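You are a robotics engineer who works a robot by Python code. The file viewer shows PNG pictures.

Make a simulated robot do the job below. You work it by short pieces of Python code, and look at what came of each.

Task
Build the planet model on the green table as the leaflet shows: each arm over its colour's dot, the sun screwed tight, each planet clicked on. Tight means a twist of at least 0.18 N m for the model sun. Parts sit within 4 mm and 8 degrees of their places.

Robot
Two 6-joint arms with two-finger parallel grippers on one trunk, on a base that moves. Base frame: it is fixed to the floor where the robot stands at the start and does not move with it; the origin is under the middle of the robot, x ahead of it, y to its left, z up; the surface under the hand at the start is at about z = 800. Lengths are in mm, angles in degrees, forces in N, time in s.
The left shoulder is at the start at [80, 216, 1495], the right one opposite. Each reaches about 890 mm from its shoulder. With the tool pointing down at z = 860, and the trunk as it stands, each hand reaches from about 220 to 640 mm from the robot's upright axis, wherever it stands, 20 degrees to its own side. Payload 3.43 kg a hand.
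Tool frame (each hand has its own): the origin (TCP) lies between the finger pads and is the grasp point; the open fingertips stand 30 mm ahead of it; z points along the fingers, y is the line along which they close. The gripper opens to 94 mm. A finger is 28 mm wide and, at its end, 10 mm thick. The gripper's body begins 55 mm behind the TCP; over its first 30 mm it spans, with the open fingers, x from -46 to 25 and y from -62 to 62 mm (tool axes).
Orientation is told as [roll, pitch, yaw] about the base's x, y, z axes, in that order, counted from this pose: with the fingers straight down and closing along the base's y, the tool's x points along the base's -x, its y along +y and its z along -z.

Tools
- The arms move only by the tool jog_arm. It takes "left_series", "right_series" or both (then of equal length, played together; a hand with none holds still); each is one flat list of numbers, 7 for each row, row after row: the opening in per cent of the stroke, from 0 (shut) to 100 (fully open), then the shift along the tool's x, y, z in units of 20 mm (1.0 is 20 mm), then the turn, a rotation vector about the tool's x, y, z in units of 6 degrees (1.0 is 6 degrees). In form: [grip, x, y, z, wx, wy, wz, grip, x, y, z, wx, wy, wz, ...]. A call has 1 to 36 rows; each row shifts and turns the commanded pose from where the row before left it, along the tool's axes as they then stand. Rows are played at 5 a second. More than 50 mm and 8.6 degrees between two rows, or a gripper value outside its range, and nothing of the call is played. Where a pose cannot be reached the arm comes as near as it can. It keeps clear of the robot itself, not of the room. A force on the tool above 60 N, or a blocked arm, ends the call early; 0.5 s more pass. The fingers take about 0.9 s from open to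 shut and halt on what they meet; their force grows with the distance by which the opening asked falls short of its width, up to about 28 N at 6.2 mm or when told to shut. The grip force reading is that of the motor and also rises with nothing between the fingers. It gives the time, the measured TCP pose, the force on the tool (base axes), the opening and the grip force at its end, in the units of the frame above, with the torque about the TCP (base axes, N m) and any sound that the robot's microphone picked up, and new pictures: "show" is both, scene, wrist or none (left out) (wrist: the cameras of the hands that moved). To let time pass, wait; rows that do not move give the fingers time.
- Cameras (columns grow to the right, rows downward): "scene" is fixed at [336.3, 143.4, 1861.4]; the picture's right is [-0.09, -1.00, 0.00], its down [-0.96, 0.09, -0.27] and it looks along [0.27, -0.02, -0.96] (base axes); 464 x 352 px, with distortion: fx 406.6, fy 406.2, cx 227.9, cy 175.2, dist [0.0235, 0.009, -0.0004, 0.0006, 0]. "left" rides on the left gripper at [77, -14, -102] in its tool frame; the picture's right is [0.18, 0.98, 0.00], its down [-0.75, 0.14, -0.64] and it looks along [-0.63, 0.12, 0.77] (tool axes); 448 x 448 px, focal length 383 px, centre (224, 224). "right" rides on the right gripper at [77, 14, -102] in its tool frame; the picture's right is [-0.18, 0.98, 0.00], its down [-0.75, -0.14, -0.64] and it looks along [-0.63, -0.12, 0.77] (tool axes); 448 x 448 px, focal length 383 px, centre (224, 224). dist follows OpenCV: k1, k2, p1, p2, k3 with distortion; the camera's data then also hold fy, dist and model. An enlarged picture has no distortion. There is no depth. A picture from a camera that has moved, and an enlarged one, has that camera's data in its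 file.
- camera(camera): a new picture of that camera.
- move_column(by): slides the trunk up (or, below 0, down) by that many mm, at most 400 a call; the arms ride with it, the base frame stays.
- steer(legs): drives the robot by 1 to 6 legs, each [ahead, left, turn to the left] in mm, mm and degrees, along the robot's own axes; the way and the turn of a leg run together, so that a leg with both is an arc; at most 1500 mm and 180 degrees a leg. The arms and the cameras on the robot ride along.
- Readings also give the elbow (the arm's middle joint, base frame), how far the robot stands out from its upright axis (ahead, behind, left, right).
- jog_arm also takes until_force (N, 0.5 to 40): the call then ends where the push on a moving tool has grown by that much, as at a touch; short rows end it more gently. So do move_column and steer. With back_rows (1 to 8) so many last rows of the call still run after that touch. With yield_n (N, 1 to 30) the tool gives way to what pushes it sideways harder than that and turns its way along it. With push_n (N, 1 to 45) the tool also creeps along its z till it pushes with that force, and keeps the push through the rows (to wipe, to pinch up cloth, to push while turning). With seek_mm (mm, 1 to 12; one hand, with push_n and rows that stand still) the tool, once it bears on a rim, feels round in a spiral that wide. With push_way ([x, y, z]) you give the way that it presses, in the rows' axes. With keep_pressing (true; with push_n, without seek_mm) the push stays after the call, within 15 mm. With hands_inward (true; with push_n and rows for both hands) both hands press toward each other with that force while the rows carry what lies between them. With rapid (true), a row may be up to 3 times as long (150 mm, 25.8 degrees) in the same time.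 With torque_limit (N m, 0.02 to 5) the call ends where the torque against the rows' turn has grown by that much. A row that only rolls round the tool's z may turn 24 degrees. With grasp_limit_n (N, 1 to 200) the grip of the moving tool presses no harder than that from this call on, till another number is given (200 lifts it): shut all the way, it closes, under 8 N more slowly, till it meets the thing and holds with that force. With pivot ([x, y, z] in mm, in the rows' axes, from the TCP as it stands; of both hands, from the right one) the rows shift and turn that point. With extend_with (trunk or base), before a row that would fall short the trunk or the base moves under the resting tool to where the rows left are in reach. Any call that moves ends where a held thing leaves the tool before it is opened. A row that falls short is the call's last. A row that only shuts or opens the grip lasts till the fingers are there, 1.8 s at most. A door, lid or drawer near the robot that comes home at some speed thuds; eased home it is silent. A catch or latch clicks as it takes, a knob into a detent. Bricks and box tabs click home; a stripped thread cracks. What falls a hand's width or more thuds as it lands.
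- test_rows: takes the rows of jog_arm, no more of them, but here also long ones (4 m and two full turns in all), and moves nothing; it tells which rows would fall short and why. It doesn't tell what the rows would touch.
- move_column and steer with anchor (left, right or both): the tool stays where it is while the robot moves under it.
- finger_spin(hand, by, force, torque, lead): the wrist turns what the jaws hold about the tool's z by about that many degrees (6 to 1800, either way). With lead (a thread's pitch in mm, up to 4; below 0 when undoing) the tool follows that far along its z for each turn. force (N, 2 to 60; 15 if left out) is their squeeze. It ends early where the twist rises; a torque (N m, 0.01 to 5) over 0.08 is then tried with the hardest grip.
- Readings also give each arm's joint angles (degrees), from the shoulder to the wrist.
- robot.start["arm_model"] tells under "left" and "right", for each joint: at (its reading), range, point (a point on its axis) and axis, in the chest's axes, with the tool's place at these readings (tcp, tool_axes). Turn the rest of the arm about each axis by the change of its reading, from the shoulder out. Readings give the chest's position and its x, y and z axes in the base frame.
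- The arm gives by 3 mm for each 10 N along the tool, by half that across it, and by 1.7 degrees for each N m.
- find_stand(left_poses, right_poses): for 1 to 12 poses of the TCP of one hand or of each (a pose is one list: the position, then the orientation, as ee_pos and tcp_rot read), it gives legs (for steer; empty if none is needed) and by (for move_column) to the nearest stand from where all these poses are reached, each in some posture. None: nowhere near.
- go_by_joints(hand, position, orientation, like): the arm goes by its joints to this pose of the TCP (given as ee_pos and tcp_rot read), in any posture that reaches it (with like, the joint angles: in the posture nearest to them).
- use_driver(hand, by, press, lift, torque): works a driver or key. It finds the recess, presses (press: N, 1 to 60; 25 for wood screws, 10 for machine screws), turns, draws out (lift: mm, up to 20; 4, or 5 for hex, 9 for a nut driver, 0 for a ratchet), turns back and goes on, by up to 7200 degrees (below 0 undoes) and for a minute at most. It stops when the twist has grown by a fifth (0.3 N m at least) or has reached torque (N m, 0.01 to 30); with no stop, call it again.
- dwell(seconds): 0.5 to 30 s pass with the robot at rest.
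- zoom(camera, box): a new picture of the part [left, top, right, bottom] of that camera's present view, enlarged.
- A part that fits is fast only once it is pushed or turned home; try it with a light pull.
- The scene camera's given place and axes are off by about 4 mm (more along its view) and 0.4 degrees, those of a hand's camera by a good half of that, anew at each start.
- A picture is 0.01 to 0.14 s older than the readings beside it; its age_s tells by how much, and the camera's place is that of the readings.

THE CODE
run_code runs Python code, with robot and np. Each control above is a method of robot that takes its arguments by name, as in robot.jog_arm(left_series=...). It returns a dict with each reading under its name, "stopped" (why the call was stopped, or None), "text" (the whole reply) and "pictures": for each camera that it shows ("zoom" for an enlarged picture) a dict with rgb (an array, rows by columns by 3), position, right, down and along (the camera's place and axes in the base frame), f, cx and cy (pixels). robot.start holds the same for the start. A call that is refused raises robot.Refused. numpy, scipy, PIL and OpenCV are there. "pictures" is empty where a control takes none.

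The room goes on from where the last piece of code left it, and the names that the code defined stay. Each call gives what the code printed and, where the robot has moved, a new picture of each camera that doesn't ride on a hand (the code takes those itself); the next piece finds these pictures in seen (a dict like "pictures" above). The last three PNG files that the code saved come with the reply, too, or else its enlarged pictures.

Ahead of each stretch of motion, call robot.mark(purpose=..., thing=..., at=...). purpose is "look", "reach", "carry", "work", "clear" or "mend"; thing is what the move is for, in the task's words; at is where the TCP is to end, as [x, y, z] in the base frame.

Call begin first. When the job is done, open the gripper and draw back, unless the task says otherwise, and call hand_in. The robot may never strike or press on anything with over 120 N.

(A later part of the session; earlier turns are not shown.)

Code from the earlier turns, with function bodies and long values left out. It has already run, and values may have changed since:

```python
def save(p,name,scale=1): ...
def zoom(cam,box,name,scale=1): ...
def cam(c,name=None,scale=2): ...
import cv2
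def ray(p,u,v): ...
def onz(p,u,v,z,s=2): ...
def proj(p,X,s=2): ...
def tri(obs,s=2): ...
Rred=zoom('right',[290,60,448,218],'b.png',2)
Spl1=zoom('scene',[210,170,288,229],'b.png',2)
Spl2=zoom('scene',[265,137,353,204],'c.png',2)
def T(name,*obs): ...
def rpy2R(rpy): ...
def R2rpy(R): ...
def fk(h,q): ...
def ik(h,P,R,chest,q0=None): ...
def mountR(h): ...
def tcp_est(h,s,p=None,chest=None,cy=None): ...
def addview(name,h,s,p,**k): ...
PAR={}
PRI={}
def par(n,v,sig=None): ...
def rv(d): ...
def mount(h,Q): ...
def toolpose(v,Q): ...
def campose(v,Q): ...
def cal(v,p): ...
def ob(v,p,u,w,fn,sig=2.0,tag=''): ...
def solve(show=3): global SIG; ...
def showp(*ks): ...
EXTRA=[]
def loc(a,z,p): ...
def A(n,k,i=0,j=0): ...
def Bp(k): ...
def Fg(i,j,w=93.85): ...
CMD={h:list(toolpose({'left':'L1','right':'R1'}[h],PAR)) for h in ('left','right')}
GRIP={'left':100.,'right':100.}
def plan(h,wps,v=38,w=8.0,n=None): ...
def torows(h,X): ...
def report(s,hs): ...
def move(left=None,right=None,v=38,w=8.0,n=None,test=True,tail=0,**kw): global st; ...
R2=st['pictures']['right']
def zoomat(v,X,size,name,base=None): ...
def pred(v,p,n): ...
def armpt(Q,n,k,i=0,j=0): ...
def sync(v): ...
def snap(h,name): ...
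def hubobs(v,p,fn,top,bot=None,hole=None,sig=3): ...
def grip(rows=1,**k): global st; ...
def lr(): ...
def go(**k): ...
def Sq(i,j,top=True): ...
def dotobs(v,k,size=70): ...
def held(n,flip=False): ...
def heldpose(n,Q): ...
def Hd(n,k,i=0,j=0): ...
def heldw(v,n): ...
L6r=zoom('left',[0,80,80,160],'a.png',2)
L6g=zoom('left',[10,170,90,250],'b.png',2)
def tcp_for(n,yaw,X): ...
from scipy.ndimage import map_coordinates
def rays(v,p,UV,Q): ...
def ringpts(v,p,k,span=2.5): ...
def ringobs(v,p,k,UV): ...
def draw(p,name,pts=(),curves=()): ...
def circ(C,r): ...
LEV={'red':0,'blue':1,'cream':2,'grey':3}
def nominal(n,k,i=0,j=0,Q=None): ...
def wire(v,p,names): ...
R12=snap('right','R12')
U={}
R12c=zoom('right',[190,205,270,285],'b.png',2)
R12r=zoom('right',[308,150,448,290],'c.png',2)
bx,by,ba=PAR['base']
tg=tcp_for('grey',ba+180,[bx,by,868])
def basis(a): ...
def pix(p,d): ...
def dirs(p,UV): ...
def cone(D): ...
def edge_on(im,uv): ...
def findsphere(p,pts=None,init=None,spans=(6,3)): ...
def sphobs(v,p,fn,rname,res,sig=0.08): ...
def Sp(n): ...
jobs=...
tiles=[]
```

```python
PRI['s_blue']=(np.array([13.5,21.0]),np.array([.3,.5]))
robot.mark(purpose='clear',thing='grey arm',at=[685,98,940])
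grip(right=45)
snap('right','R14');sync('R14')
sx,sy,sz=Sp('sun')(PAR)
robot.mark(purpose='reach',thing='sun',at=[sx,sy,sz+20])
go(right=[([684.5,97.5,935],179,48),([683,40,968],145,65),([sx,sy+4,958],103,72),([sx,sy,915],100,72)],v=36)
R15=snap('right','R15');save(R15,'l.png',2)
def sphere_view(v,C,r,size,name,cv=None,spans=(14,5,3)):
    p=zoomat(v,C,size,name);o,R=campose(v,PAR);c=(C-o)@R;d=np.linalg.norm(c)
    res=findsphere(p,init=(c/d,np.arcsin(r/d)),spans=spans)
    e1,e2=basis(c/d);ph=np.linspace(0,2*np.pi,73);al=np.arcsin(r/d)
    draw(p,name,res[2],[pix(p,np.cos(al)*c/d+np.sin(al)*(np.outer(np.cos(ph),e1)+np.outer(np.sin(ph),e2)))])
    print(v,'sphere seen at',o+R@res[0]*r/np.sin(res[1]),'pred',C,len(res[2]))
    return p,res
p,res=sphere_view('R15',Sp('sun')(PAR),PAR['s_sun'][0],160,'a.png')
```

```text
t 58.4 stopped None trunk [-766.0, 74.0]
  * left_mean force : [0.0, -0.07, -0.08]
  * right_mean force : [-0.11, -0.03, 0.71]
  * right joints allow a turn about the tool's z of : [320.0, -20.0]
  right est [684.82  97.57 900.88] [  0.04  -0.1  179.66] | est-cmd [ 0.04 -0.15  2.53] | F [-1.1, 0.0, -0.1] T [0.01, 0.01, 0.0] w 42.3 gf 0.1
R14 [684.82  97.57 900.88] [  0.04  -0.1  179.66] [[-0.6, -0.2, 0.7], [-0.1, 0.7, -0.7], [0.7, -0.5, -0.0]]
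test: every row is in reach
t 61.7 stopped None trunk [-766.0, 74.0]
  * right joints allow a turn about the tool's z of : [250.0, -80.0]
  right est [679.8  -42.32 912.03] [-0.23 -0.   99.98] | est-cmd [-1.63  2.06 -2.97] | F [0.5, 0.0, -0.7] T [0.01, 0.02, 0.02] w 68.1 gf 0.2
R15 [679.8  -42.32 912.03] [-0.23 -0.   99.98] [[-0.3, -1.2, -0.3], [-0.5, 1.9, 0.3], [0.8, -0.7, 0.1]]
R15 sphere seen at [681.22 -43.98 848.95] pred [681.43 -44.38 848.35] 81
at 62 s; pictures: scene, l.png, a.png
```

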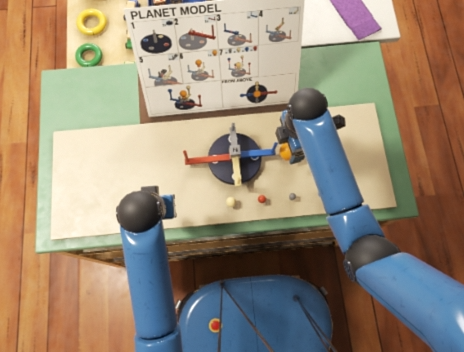

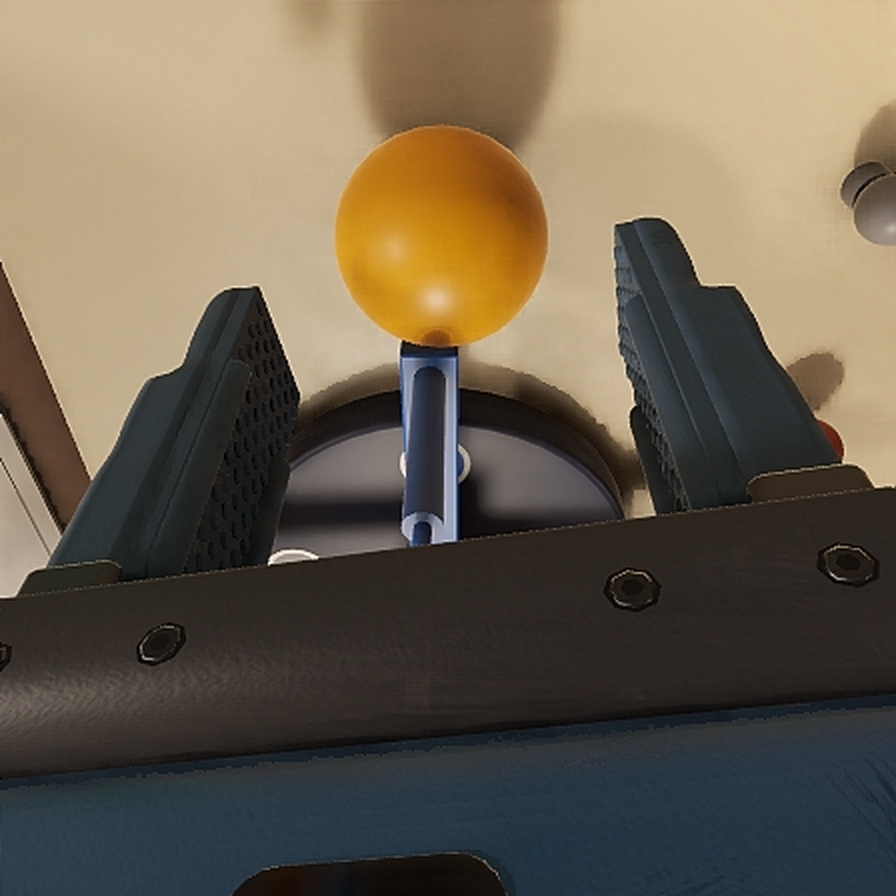

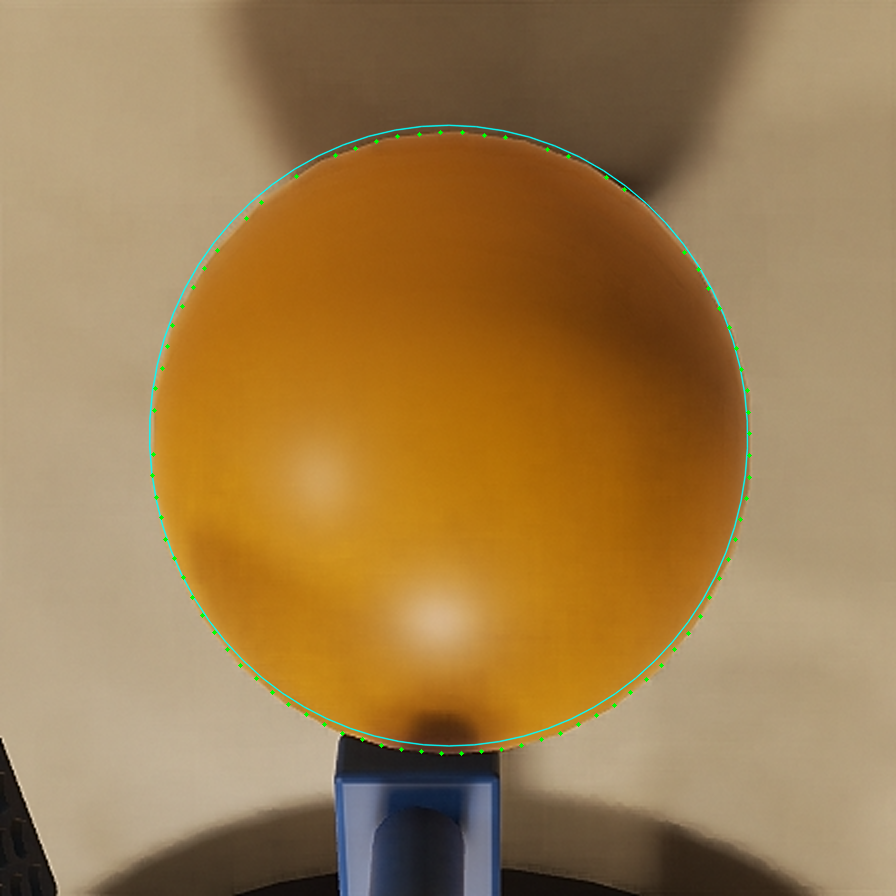

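```python
sphobs('R15',p,Sp('sun'),'s_sun',res,.12)
CMD['right'][0]=CMD['right'][0]+[-0.7,0.4,-2.5]
go(right=[([sx,sy,890],100,70),([sx,sy,868.5],100,66)],v=18)
R16=snap('right','R16')
p,res=sphere_view('R16',Sp('sun')(PAR),PAR['s_sun'][0],200,'a.png')
P,R=toolpose('R16',PAR);mp,mr=mount('right',PAR);c=mp+mr@res[0]*PAR['s_sun'][0]/np.sin(res[1]);print('sun in tool',c)
if np.abs(c[:2]).max()<2:
    sphobs('R16',p,Sp('sun'),'s_sun',res,.12)
    grip(right=0);R17=snap('right','R17')
    p,res=sphere_view('R17',Sp('sun')(PAR),PAR['s_sun'][0],200,'b.png')
    print('sun in tool',mp+mr@res[0]*PAR['s_sun'][0]/np.sin(res[1]))
```

```text
test: every row is in reach
t 63.2 stopped None trunk [-766.0, 74.0]
  * right joints allow a turn about the tool's z of : [250.0, -80.0]
  right est [681.48 -44.09 866.98] [  0.05  -0.02 100.13] | est-cmd [ 0.04  0.29 -1.52] | F [-0.3, 0.0, 0.1] T [0.02, -0.03, 0.0] w 62.4 gf 0.0
R16 [681.48 -44.09 866.98] [  0.05  -0.02 100.13] [[-0.3, -1.1, -0.7], [-0.7, 2.1, -0.0], [1.0, -1.0, 0.7]]
R16 sphere seen at [681.75 -43.36 848.74] pred [681.43 -44.38 848.35] 83
sun in tool [-0.67 -0.41 18.24]
t 64.3 stopped None trunk [-766.0, 74.0]
  * left_mean force : [-0.13, 0.04, -0.12]
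  * right_mean force : [0.0, -0.21, 0.22]
  * right joints allow a turn about the tool's z of : [250.0, -80.0]
  right est [681.93 -44.04 867.  ] [  0.05  -0.02 100.13] | est-cmd [ 0.5   0.34 -1.5 ] | F [0.4, -0.3, 0.3] T [-0.01, -0.01, -0.01] w 47.6 gf 27.0
R17 [681.93 -44.04 867.  ] [  0.05  -0.02 100.13] [[-0.3, -1.2, -0.8], [-0.8, 2.1, -0.1], [1.1, -0.9, 0.9]]
R17 sphere seen at [682.05 -43.41 849.01] pred [681.43 -44.38 848.35] 75
sun in tool [-0.6  -0.25 17.99]
at 64 s; pictures: scene, a.png, b.png
```

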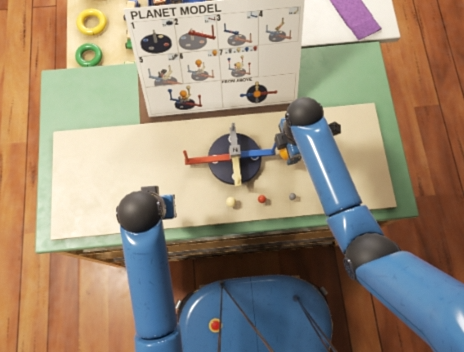

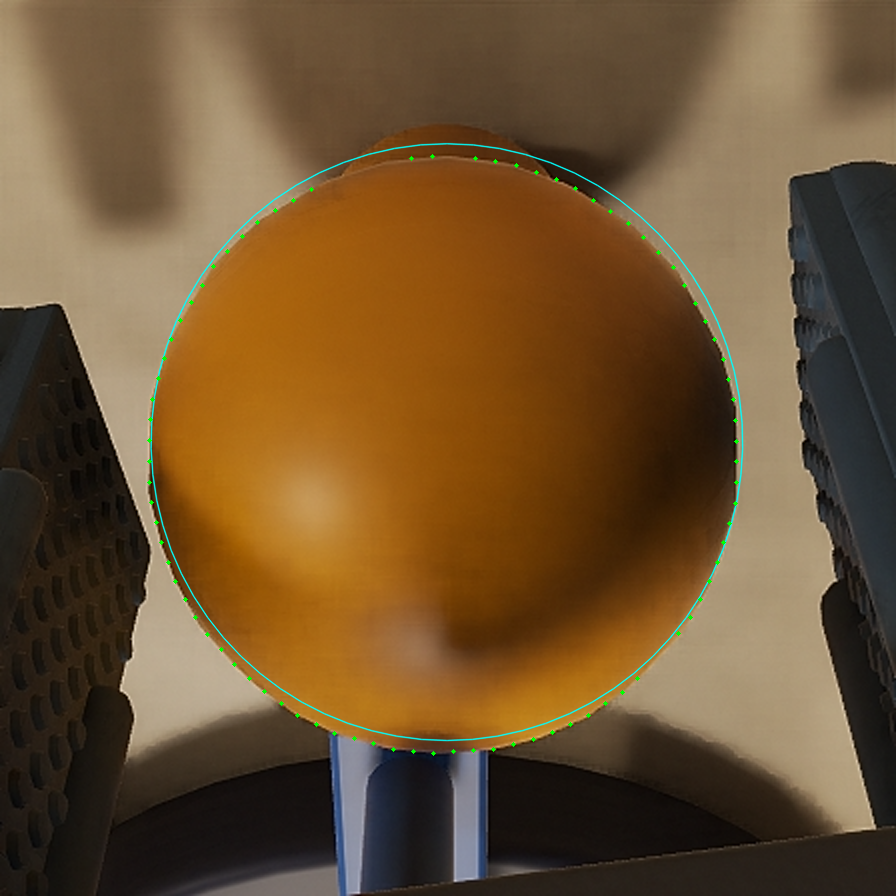

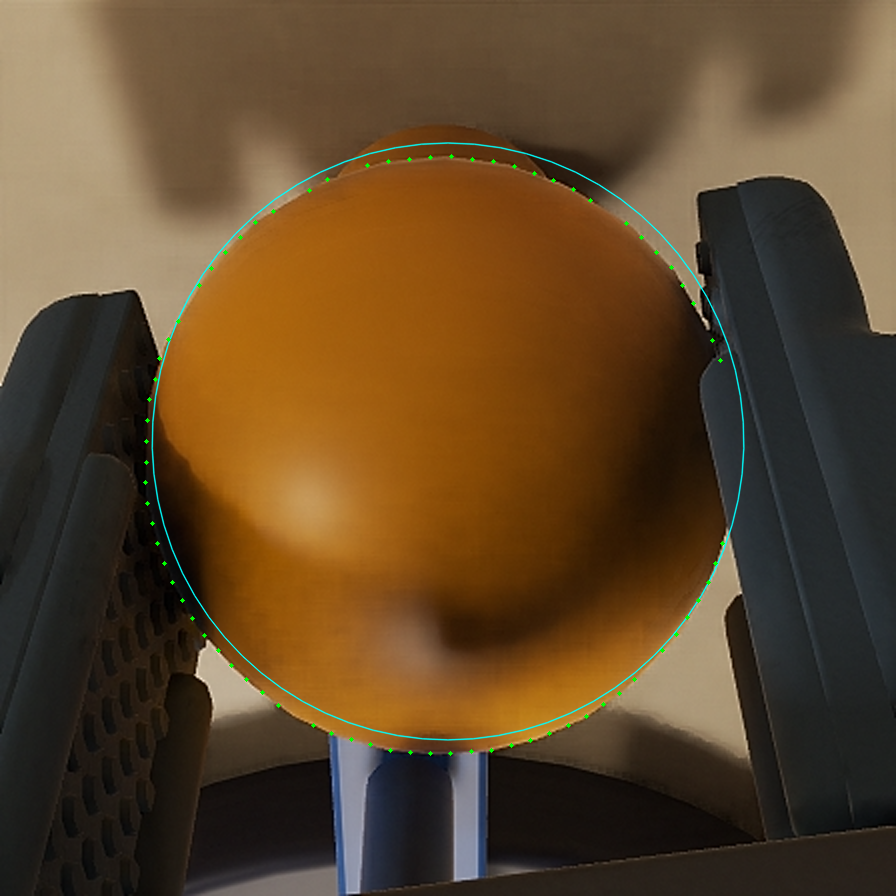

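```python
par('c_sun',[-0.6,-0.25,18.2],3)
sphobs('right',p,lambda Q:Q['c_sun'],'s_sun',res,.12)
bx,by,ba=PAR['base']
tg=np.array([bx,by,0])-rpy2R([0,0,100])@PAR['c_sun'];print(tg)
robot.mark(purpose='carry',thing='sun',at=[tg[0],tg[1],950])
go(right=[([sx,sy-3,945],100,None),([683,-15,993],100,None),([685,70,992],100,None),([tg[0],tg[1],974],100,None),([tg[0],tg[1],963],100,None)],v=32)
R18=snap('right','R18');save(R18,'l.png',2)
U={}
for k,nm in(('grey','a.png'),('cream','b.png')):
    p=zoomat('R18',Bp(k)(PAR),90,nm);U[k]=(p,ringpts('R18',p,k))
    draw(p,nm,U[k][1],[proj(cal('R18',p),circ(Bp(k)(PAR),PAR['ring'][0]),1)])
```

```text
[685.09  97.38  18.2 ]
test: every row is in reach
t 66.9 stopped None trunk [-766.0, 74.0]
  * right joints allow a turn about the tool's z of : [240.0, -100.0]
  right est [686.13  96.92 962.79] [  0.08  -0.08 100.08] | est-cmd [ 1.04 -0.46 -0.21] | F [-0.1, 0.4, -0.4] T [-0.01, 0.0, -0.01] w 47.6 gf 28.3
R18 [686.13  96.92 962.79] [  0.08  -0.08 100.08] [[-0.3, -0.4, -0.3], [-0.3, 1.2, -0.3], [0.6, -0.8, 0.6]]
at 67 s; pictures: scene, l.png, a.png, b.png
```

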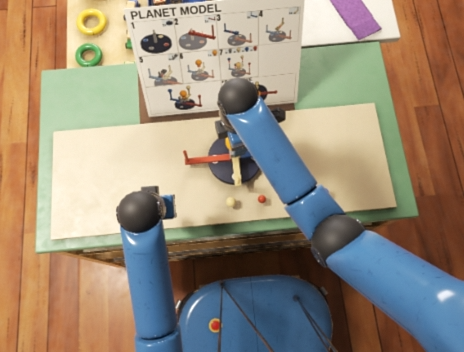

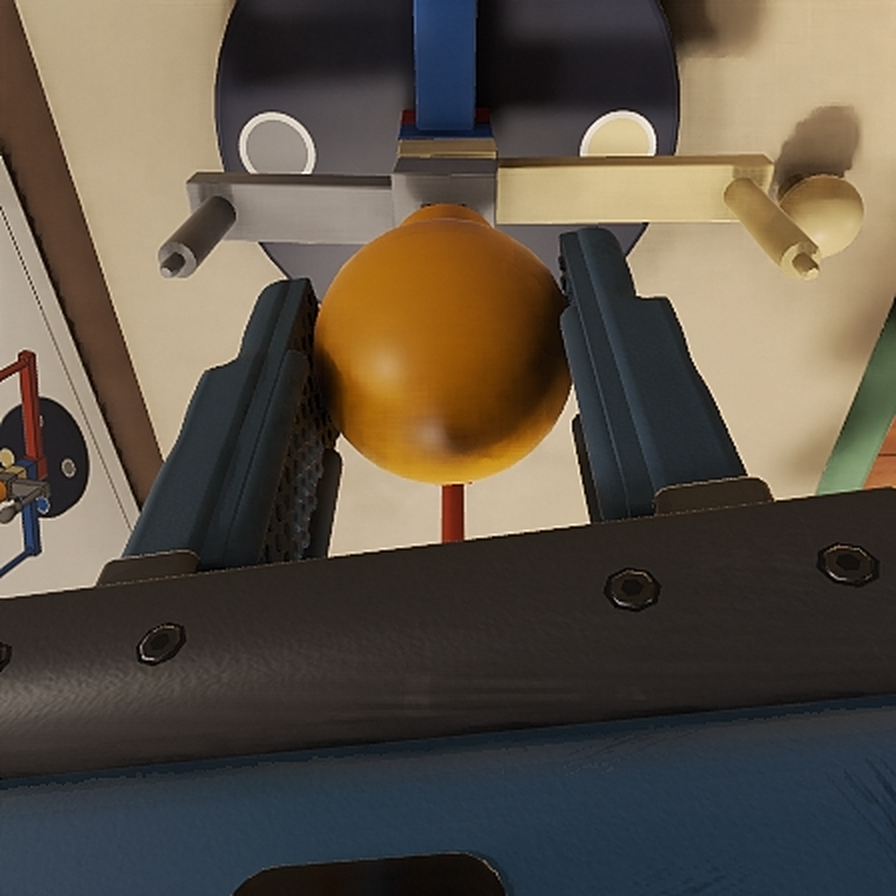

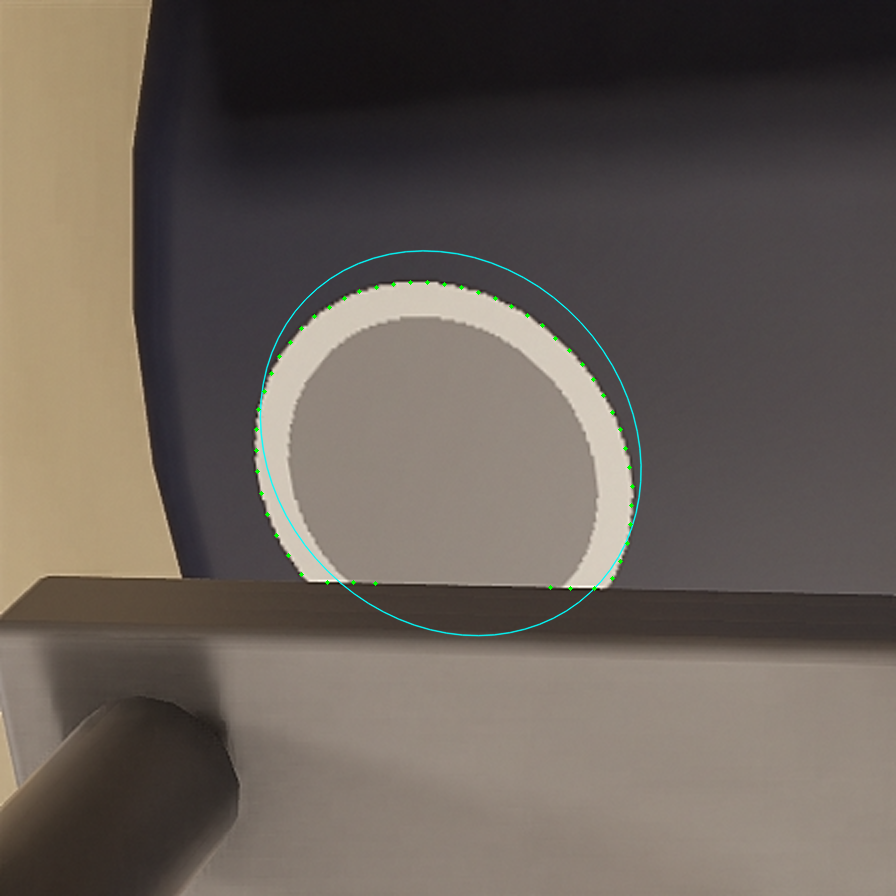

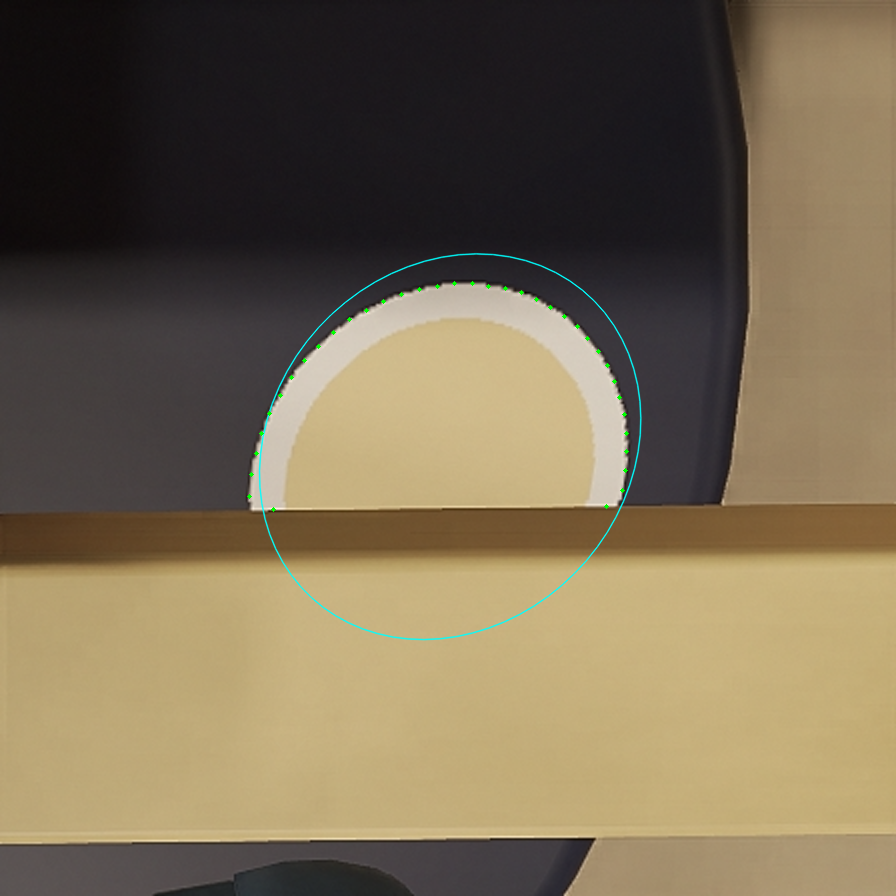

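```python
S6=zoom('scene',[196,130,274,189],'c.png',2)
draw(S6,'c.png',curves=[proj(cal('S',S6),circ(Bp(k)(PAR),PAR['ring'][0]),1) for k in LEV])
ringobs('R18',U['grey'][0],'grey',U['grey'][1][U['grey'][1][:,1]<286]);ringobs('R18',U['cream'][0],'cream',U['cream'][1][U['cream'][1][:,1]<250])
PRI['v_R18']=(np.zeros(6),np.array([.9,.9,.9,.12,.12,.1]))
solve();showp('v_R18','c_sun','m_right','base','ring')
P,R=toolpose('R18',PAR);print(P,'neck',P+R@(PAR['c_sun']+[0,0,40.5]),'stud',Bp('stud')(PAR))
p,res=sphere_view('R18',P+R@PAR['c_sun'],PAR['s_sun'][0],200,'b.png')
R18h=zoomat('R18',nominal('grey','top'),100,'a.png');draw(R18h,'a.png',curves=wire('R18',R18h,['grey']))
```

```text
rms 0.5142035340927651
v_R18 [-0.49 -1.35 -0.34 -0.05  0.03 -0.02] +- [0.36 0.38 0.4  0.12 0.11 0.07]
c_sun [-0.54 -0.2  18.02] +- [0.26 0.16 0.51]
m_right [ 0.16  0.62 -3.34  0.17 -0.01 -0.17] +- [0.29 0.25 0.45 0.07 0.06 0.05]
base [685.24  98.1   -0.13] +- [0.18 0.18 0.06]
ring [11.7] +- [0.04]
[685.64  95.56 962.45] neck [685.62  96.15 903.93] stud [685.24  98.1  896.71]
R18 sphere seen at [685.71  96.2  944.27] pred [685.71  96.14 944.43] 72
at 67 s; pictures: c.png, b.png, a.png
```

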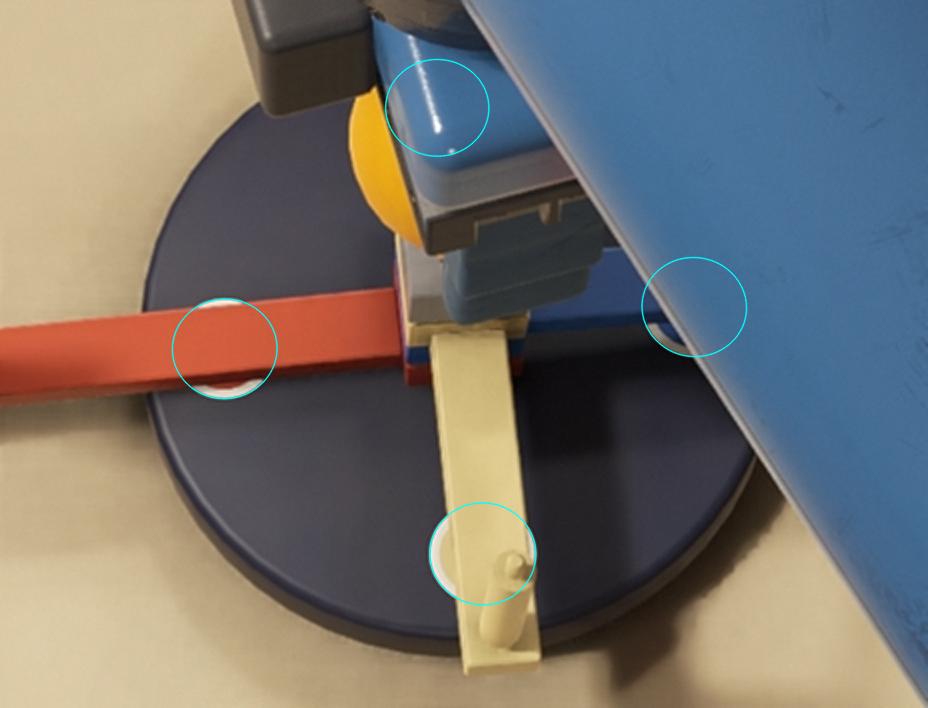

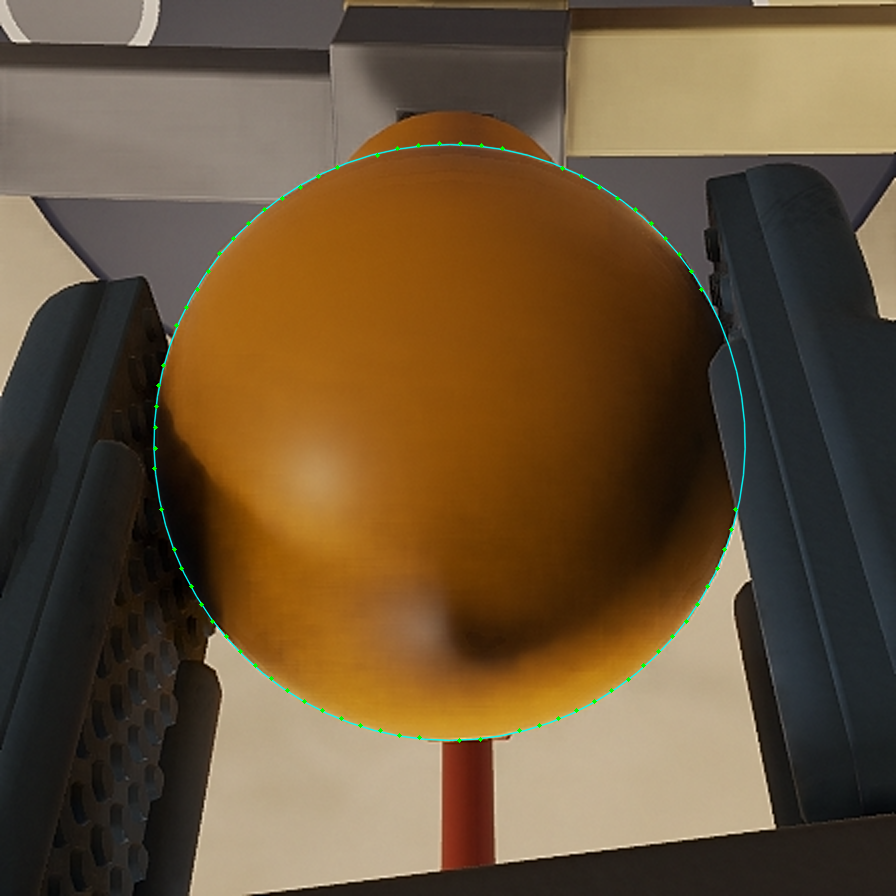

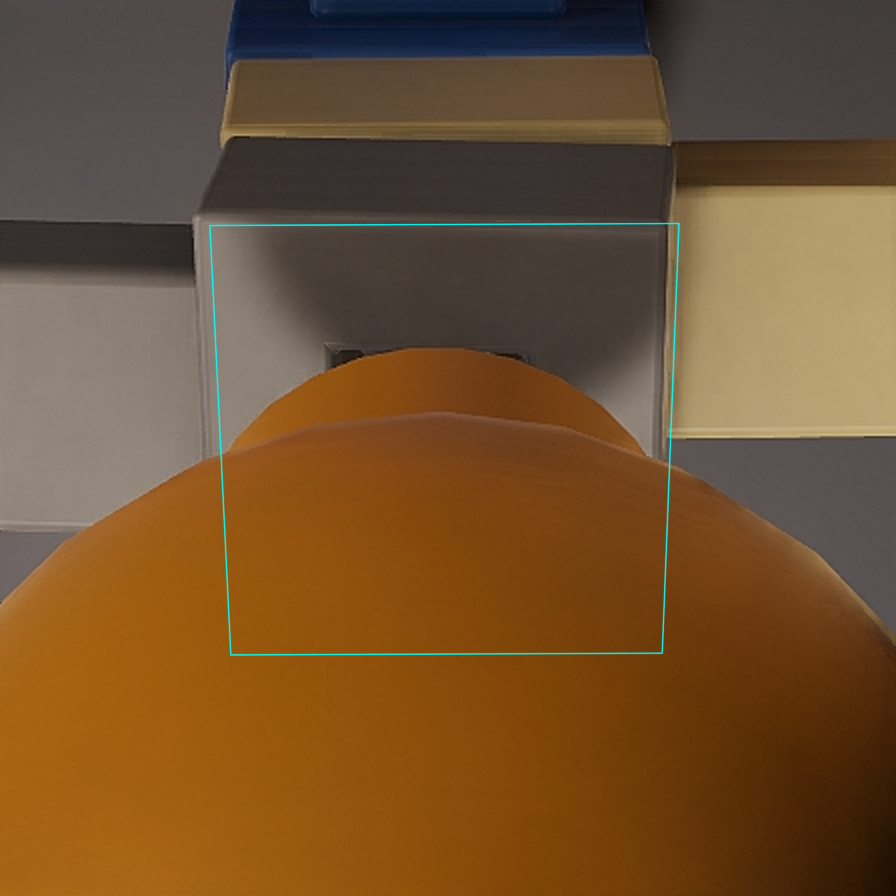

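```python
sync('R18')
tg=P+[-0.4,1.8,0]
go(right=[([tg[0],tg[1],958.5],100,None),([tg[0],tg[1],940],100,None)],v=2.5,until_force=4)
R19=snap('right','R19');save(R19,'l.png',2)
def locate(v,ks,show=True,size=90):
    PRI['v_'+v]=(np.zeros(6),np.array([.9,.9,.9,.12,.12,.1]))
    for k,nm in zip(ks,('a.png','b.png','c.png')):
        p=zoomat(v,Bp(k)(PAR),size,nm);UV=ringpts(v,p,k,3)
        if len(UV)<5: print(k,'few');continue
        o,d=rays(v,p,UV,PAR);C=Bp(k)(PAR);X=(o+d*((C[2]-o[2])/d[:,2])[:,None]-C)[:,:2]
        g=np.stack(np.meshgrid(np.arange(-3,3,.05),np.arange(-3,3,.05)),-1).reshape(-1,2)
        e=np.abs(np.linalg.norm(X[None]-g[:,None],axis=2)-PAR['ring'][0]);i=np.minimum(e,.2).sum(1).argmin();m=e[i]<.2
        print(k,'offset',g[i],m.sum(),len(m))
        draw(p,nm,UV[m],[proj(cal(v,p),circ(C,PAR['ring'][0]),1)])
        if m.sum()>=8: ringobs(v,p,k,UV[m])
locate('R19',['grey','cream']);solve();showp('v_R19')
P,R=toolpose('R19',PAR);print(P,'neck',P+R@(PAR['c_sun']+[0,0,40.5]),'stud',Bp('stud')(PAR))
```

```text
test: every row is in reach
t 69.3 stopped stopped in row 10 (right hand): the force on the tool changed by as much as was asked; the commanded pose now lies on the row's line, as far along as the tool got trunk [-766.0, 74.0]
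  * right joints allow a turn about the tool's z of : [240.0, -100.0]
  * stopped in row 10 (right hand) : the force on the tool changed by as much as was asked; the commanded pose now lies on the row's line, as far along as the tool got
  right est [684.83  97.96 945.55] [  0.08   0.06 100.06] | est-cmd [-0.41  0.6   5.55] | F [2.8, 0.1, -0.7] T [-0.06, 0.11, -0.01] w 47.6 gf 28.1
R19 [684.83  97.96 945.55] [  0.08   0.06 100.06] [[0.1, -0.3, -0.1], [-0.3, 1.4, -0.2], [0.2, -1.1, 0.3]]
grey offset [-0.4  0.8] 45 51
cream offset [-0.35  0.75] 35 37
rms 0.5152366877746306
v_R19 [ 0.32 -0.7   0.09 -0.02 -0.01 -0.01] +- [0.33 0.34 0.38 0.12 0.11 0.07]
[685.15  97.26 945.64] neck [685.21  97.72 887.13] stud [685.23  98.12 896.72]
at 69 s; pictures: scene, l.png, a.png, b.png
```

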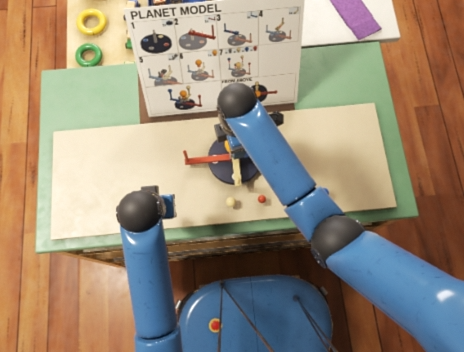

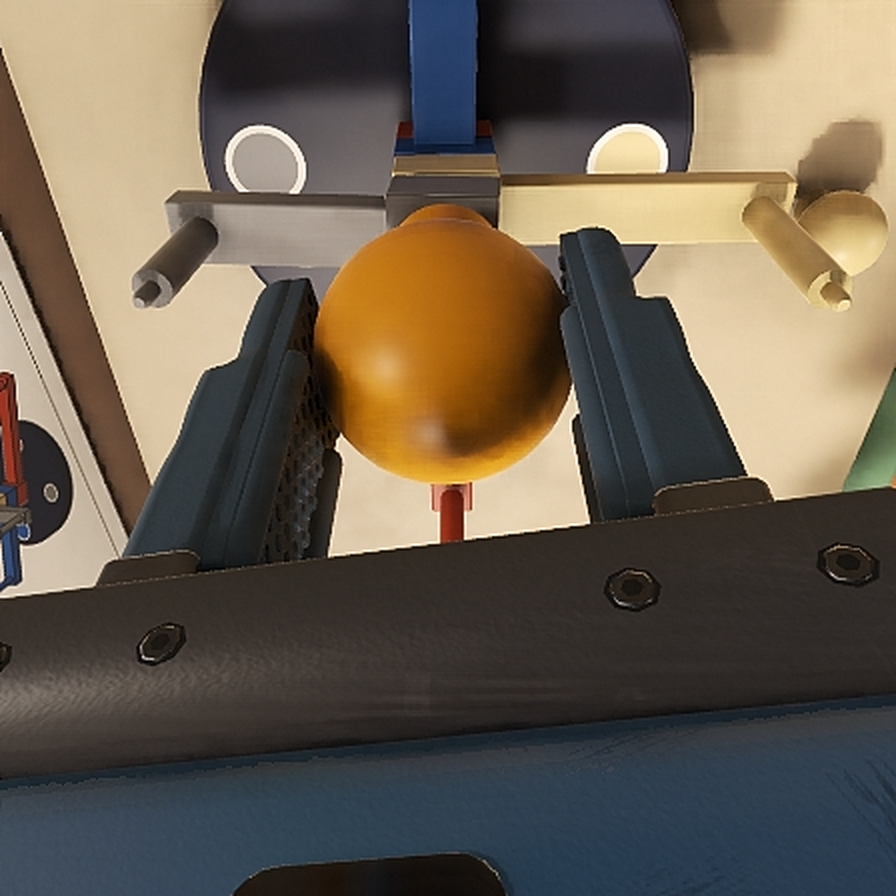

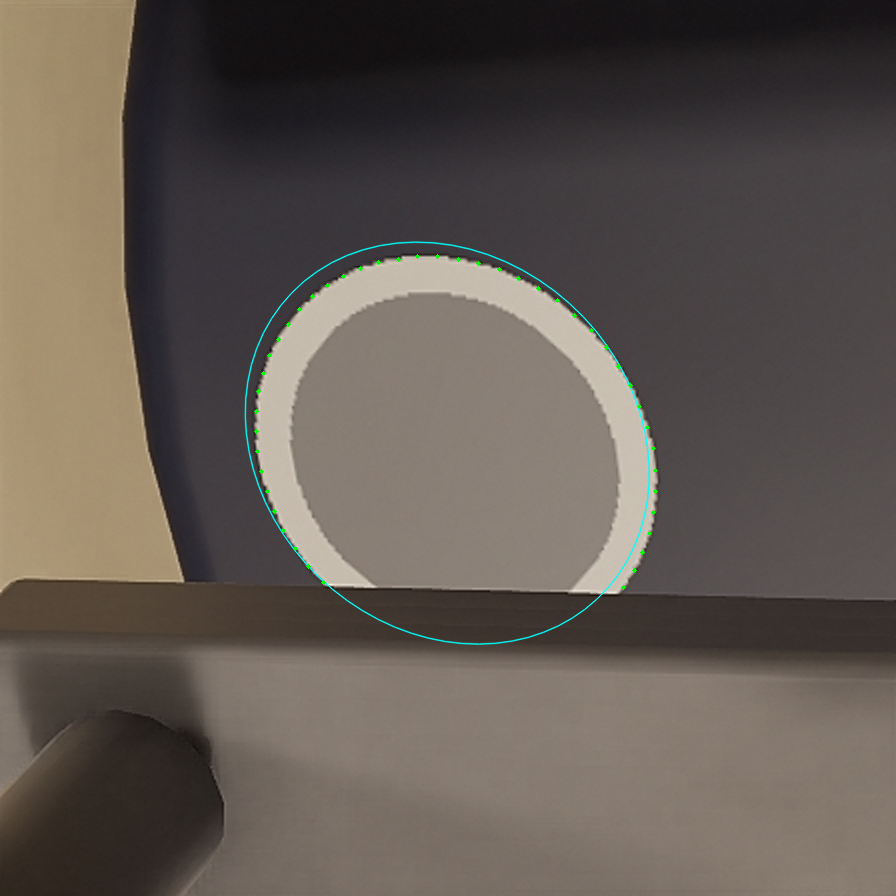

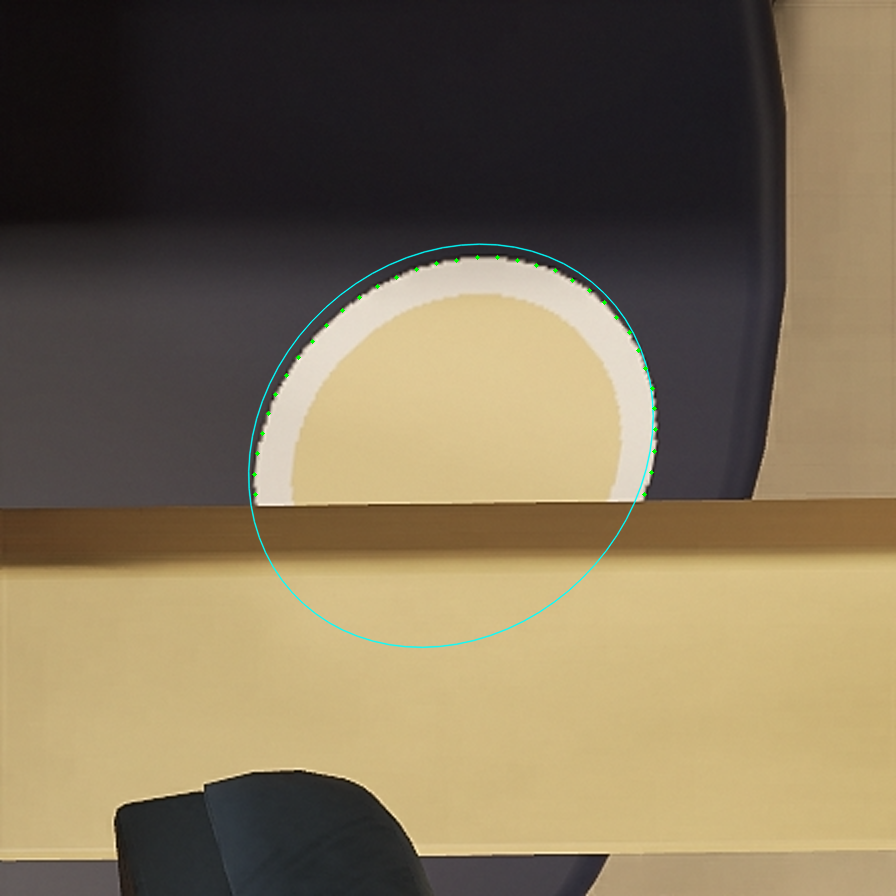

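```python
sync('R19')
robot.mark(purpose='work',thing='sun',at=[685.2,98.1,940.5])
d=CMD['right'][1].T@np.array([0.25,0.7,0])/20
rows=[0,d[0],d[1],0,0,0,1.0]+[0,0,0,0,0,0,2.3]+[0,0,0,0,0,0,3.5]*9+[0,0,0,0,0,0,2.3]+[0,0,0,0,0,0,1.0]
st=robot.jog_arm(right_series=[float(x) for x in rows],push_n=4,torque_limit=0.15,show='wrist')
report(st,['right']);lr()
S7=zoom('scene',[170,110,310,216],'c.png',2)
draw(S7,'c.png',curves=[proj(cal('S',S7),circ(Bp(k)(PAR),PAR['ring'][0]),1) for k in LEV]+wire('S',S7,['red','cream']))
```

```text
t 72.6 stopped None trunk [-766.0, 74.0]
  * right joints allow a turn about the tool's z of : [10.0, -330.0]
  right est [684.96  98.21 944.68] [   0.13    0.09 -128.59] | est-cmd [-0.19  0.95 -0.96] | F [2.5, -1.3, 5.1] T [-0.01, 0.07, 0.03] w 47.6 gf 27.7
at 73 s; pictures: scene, lr.png, c.png
```

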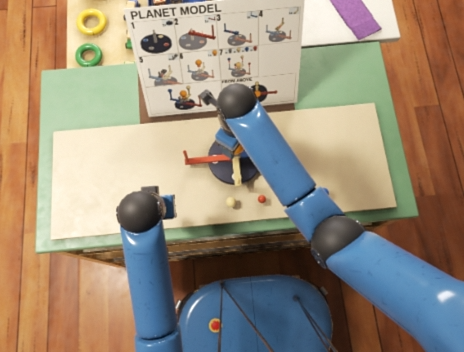

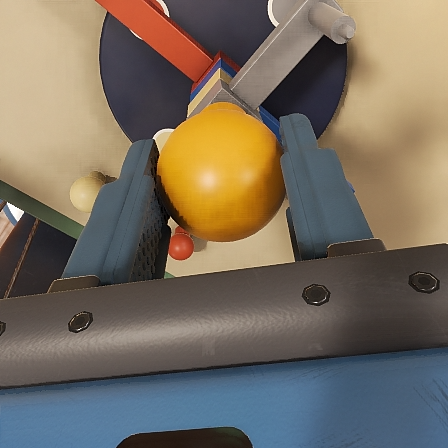

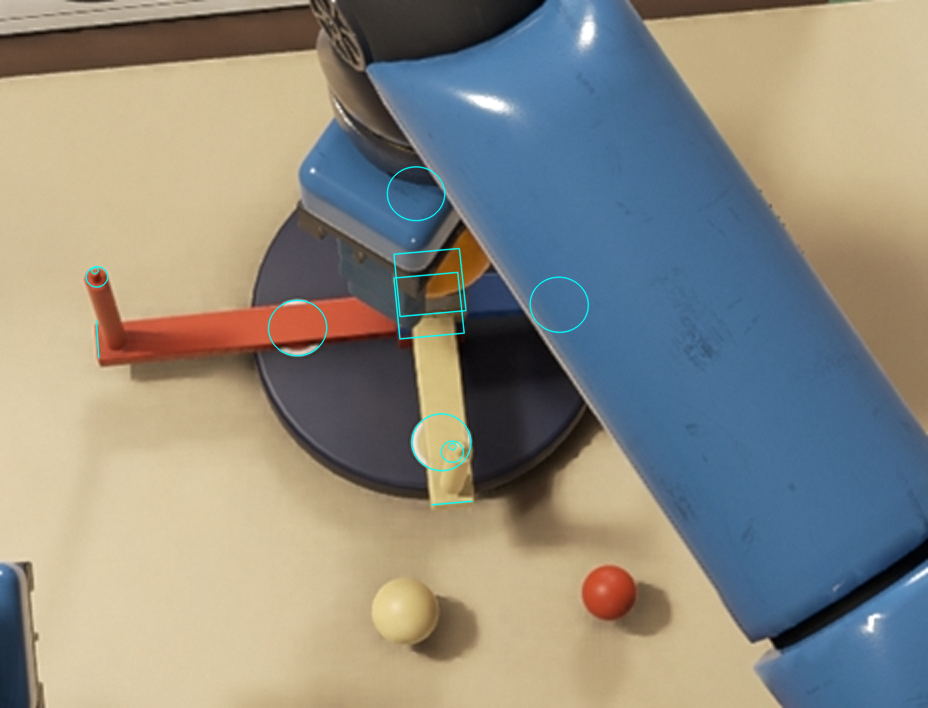

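```python
st=robot.finger_spin(hand='right',by=1400,force=15,torque=0.08,lead=1.25)
print(st['text'])
report(st,['right']);p=cam('right','l.png')
S7=zoom('scene',[170,110,310,216],'c.png',2)
draw(S7,'c.png',curves=[proj(cal('S',S7),circ(Bp(k)(PAR),PAR['ring'][0]),1) for k in LEV]+wire('S',S7,['red','cream']))
```

```text
t: 133.9
left_ee_pos: [540.3, 287.1, 960.2]
left_tcp_rot: [0.2, -14.7, -0.1]
left_force: [0.2, 1.2, -0.9]
left_mean force: [0.19, 0.16, 0.03]
left_torque: [0.03, 0.02, 0.03]
left_gripper_width: 46.2
left_finger_force: 0.0
left_joint angles: [2.5, -13.4, 0.0, 125.5, 0.4, -97.5, -2.2]
left_elbow: [182.6, 275.1, 1074.4]
right_ee_pos: [685.2, 99.0, 940.3]
right_tcp_rot: [-0.1, 0.0, -21.2]
right_force: [-1.3, 0.1, -0.4]
right_mean force: [-0.56, 0.04, -0.06]
right_torque: [0.03, 0.01, 0.0]
right_gripper_width: 72.0
right_finger_force: 0.0
right_joint angles: [-29.0, 28.1, 0.0, 70.9, -0.1, -99.0, 50.0]
right_elbow: [403.8, -57.3, 1130.7]
trunk travel left (down, up): [-766.0, 74.0]
robot x, y, heading: [152.1, 65.5, 0.0]
stands out: [589.0, 384.0, 364.0, 365.0]
chest position: [149.1, 62.4, 1435.1]
chest axes: [[1.0, -0.0025, -0.0003], [0.0025, 1.0, -0.0001], [0.0003, 0.0001, 1.0]]
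fingers rolled: 1188.0
strokes: 9
stopped: the twist at the wrist rose to the torque asked for
t 133.9 stopped the twist at the wrist rose to the torque asked for trunk [-766.0, 74.0]
  * left_mean force : [0.19, 0.16, 0.03]
  * right_mean force : [-0.56, 0.04, -0.06]
  * fingers rolled : 1188.0
  * strokes : 9
  right est [686.23  98.29 940.54] [ -0.08  -0.05 -21.16] | est-cmd [ 1.08  1.03 -5.11] | F [-1.3, 0.1, -0.4] T [0.03, 0.01, 0.0] w 72.0 gf 0.0
at 134 s; pictures: scene, l.png, c.png
```

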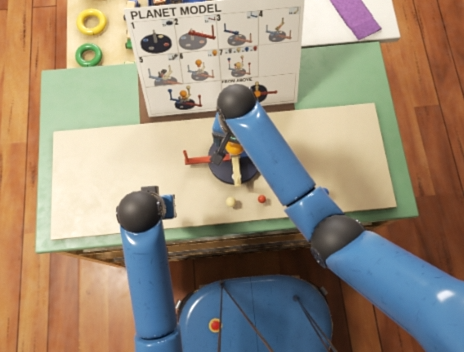

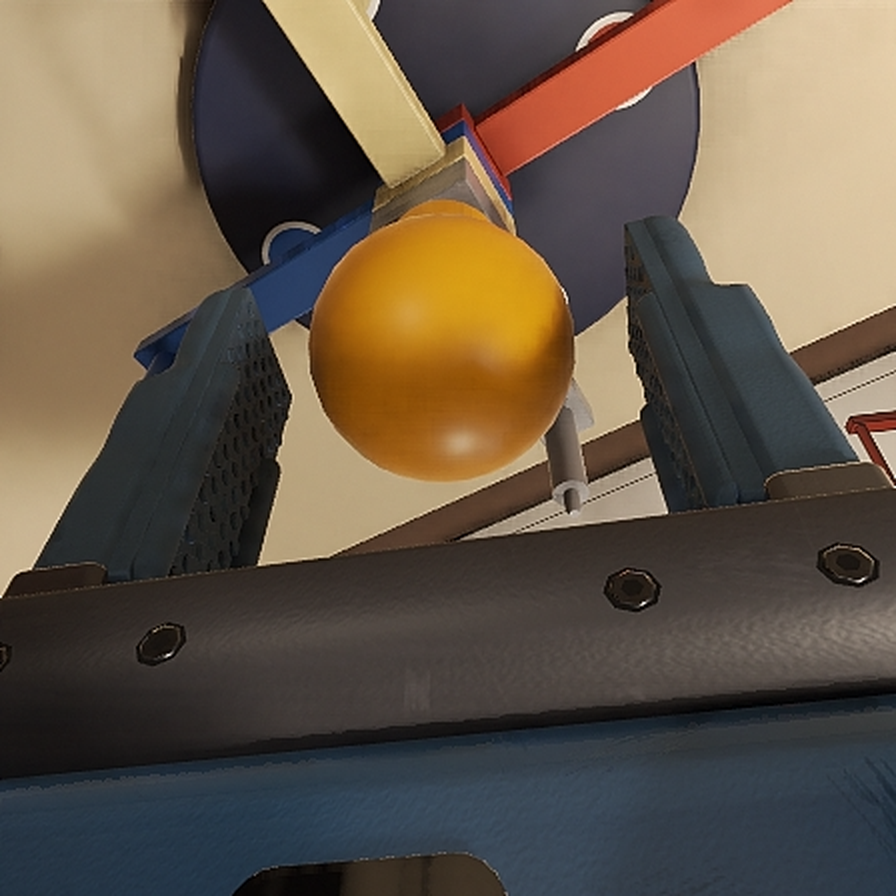

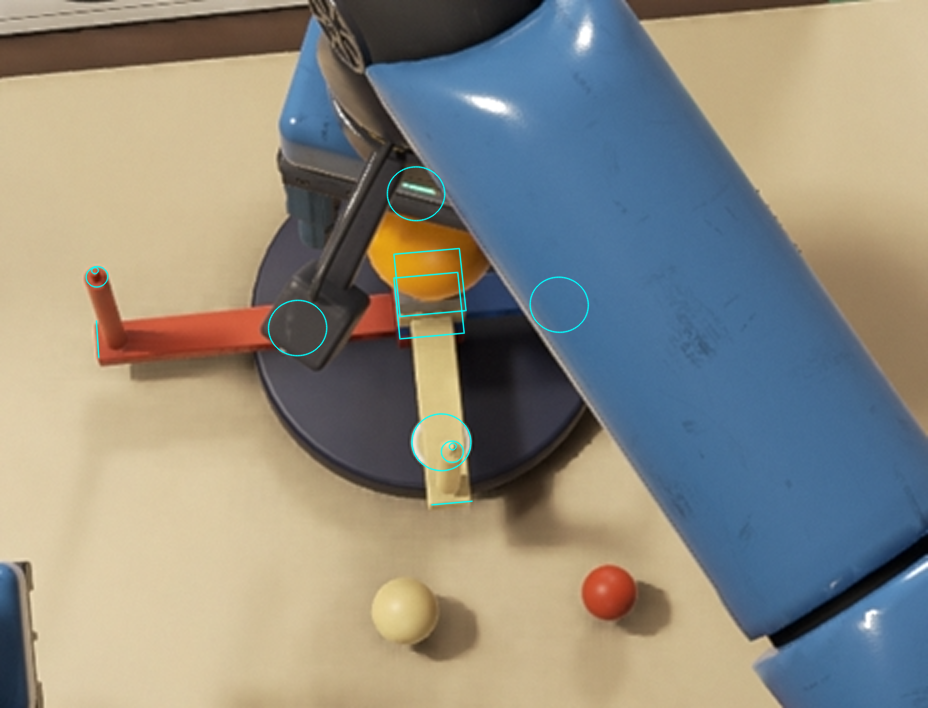

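```python
CMD['right']=list(tcp_est('right',st,p)[:2]);GRIP['right']=76.6
grip(right=0)
rows=[0,0,0,0,0,0,0]*2+[0,0,0,0,0,0,0.35]*30
st=robot.jog_arm(right_series=[float(x) for x in rows],push_n=12,torque_limit=0.27,show='wrist')
report(st,['right']);lr()
S7=zoom('scene',[170,110,310,216],'c.png',2)
draw(S7,'c.png',curves=[proj(cal('S',S7),circ(Bp(k)(PAR),PAR['ring'][0]),1) for k in LEV]+wire('S',S7,['red','cream']))
```

```text
t 136.0 stopped None trunk [-766.0, 74.0]
  * left_mean force : [-0.14, 0.03, 0.08]
  * right_mean force : [0.09, -0.2, -0.06]
  * right joints allow a turn about the tool's z of : [120.0, -220.0]
  right est [685.63  98.67 940.2 ] [ -0.16   0.02 -21.17] | est-cmd [-0.48  0.01  0.09] | F [1.6, -0.4, -0.4] T [0.08, 0.01, -0.04] w 47.3 gf 27.7
t 140.3 stopped stopped in row 10 (right hand): the torque grew by the amount asked; the commanded pose is now the measured one trunk [-766.0, 74.0]
  * right joints allow a turn about the tool's z of : [100.0, -230.0]
  * stopped in row 10 (right hand) : the torque grew by the amount asked; the commanded pose is now the measured one
  right est [686.01  98.04 940.06] [ -0.08  -0.41 -34.96] | est-cmd [-0.1  -0.62 -0.05] | F [-1.9, -2.5, 0.0] T [0.11, 0.03, -0.07] w 47.5 gf 28.5
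at 140 s; pictures: scene, lr.png, c.png
```

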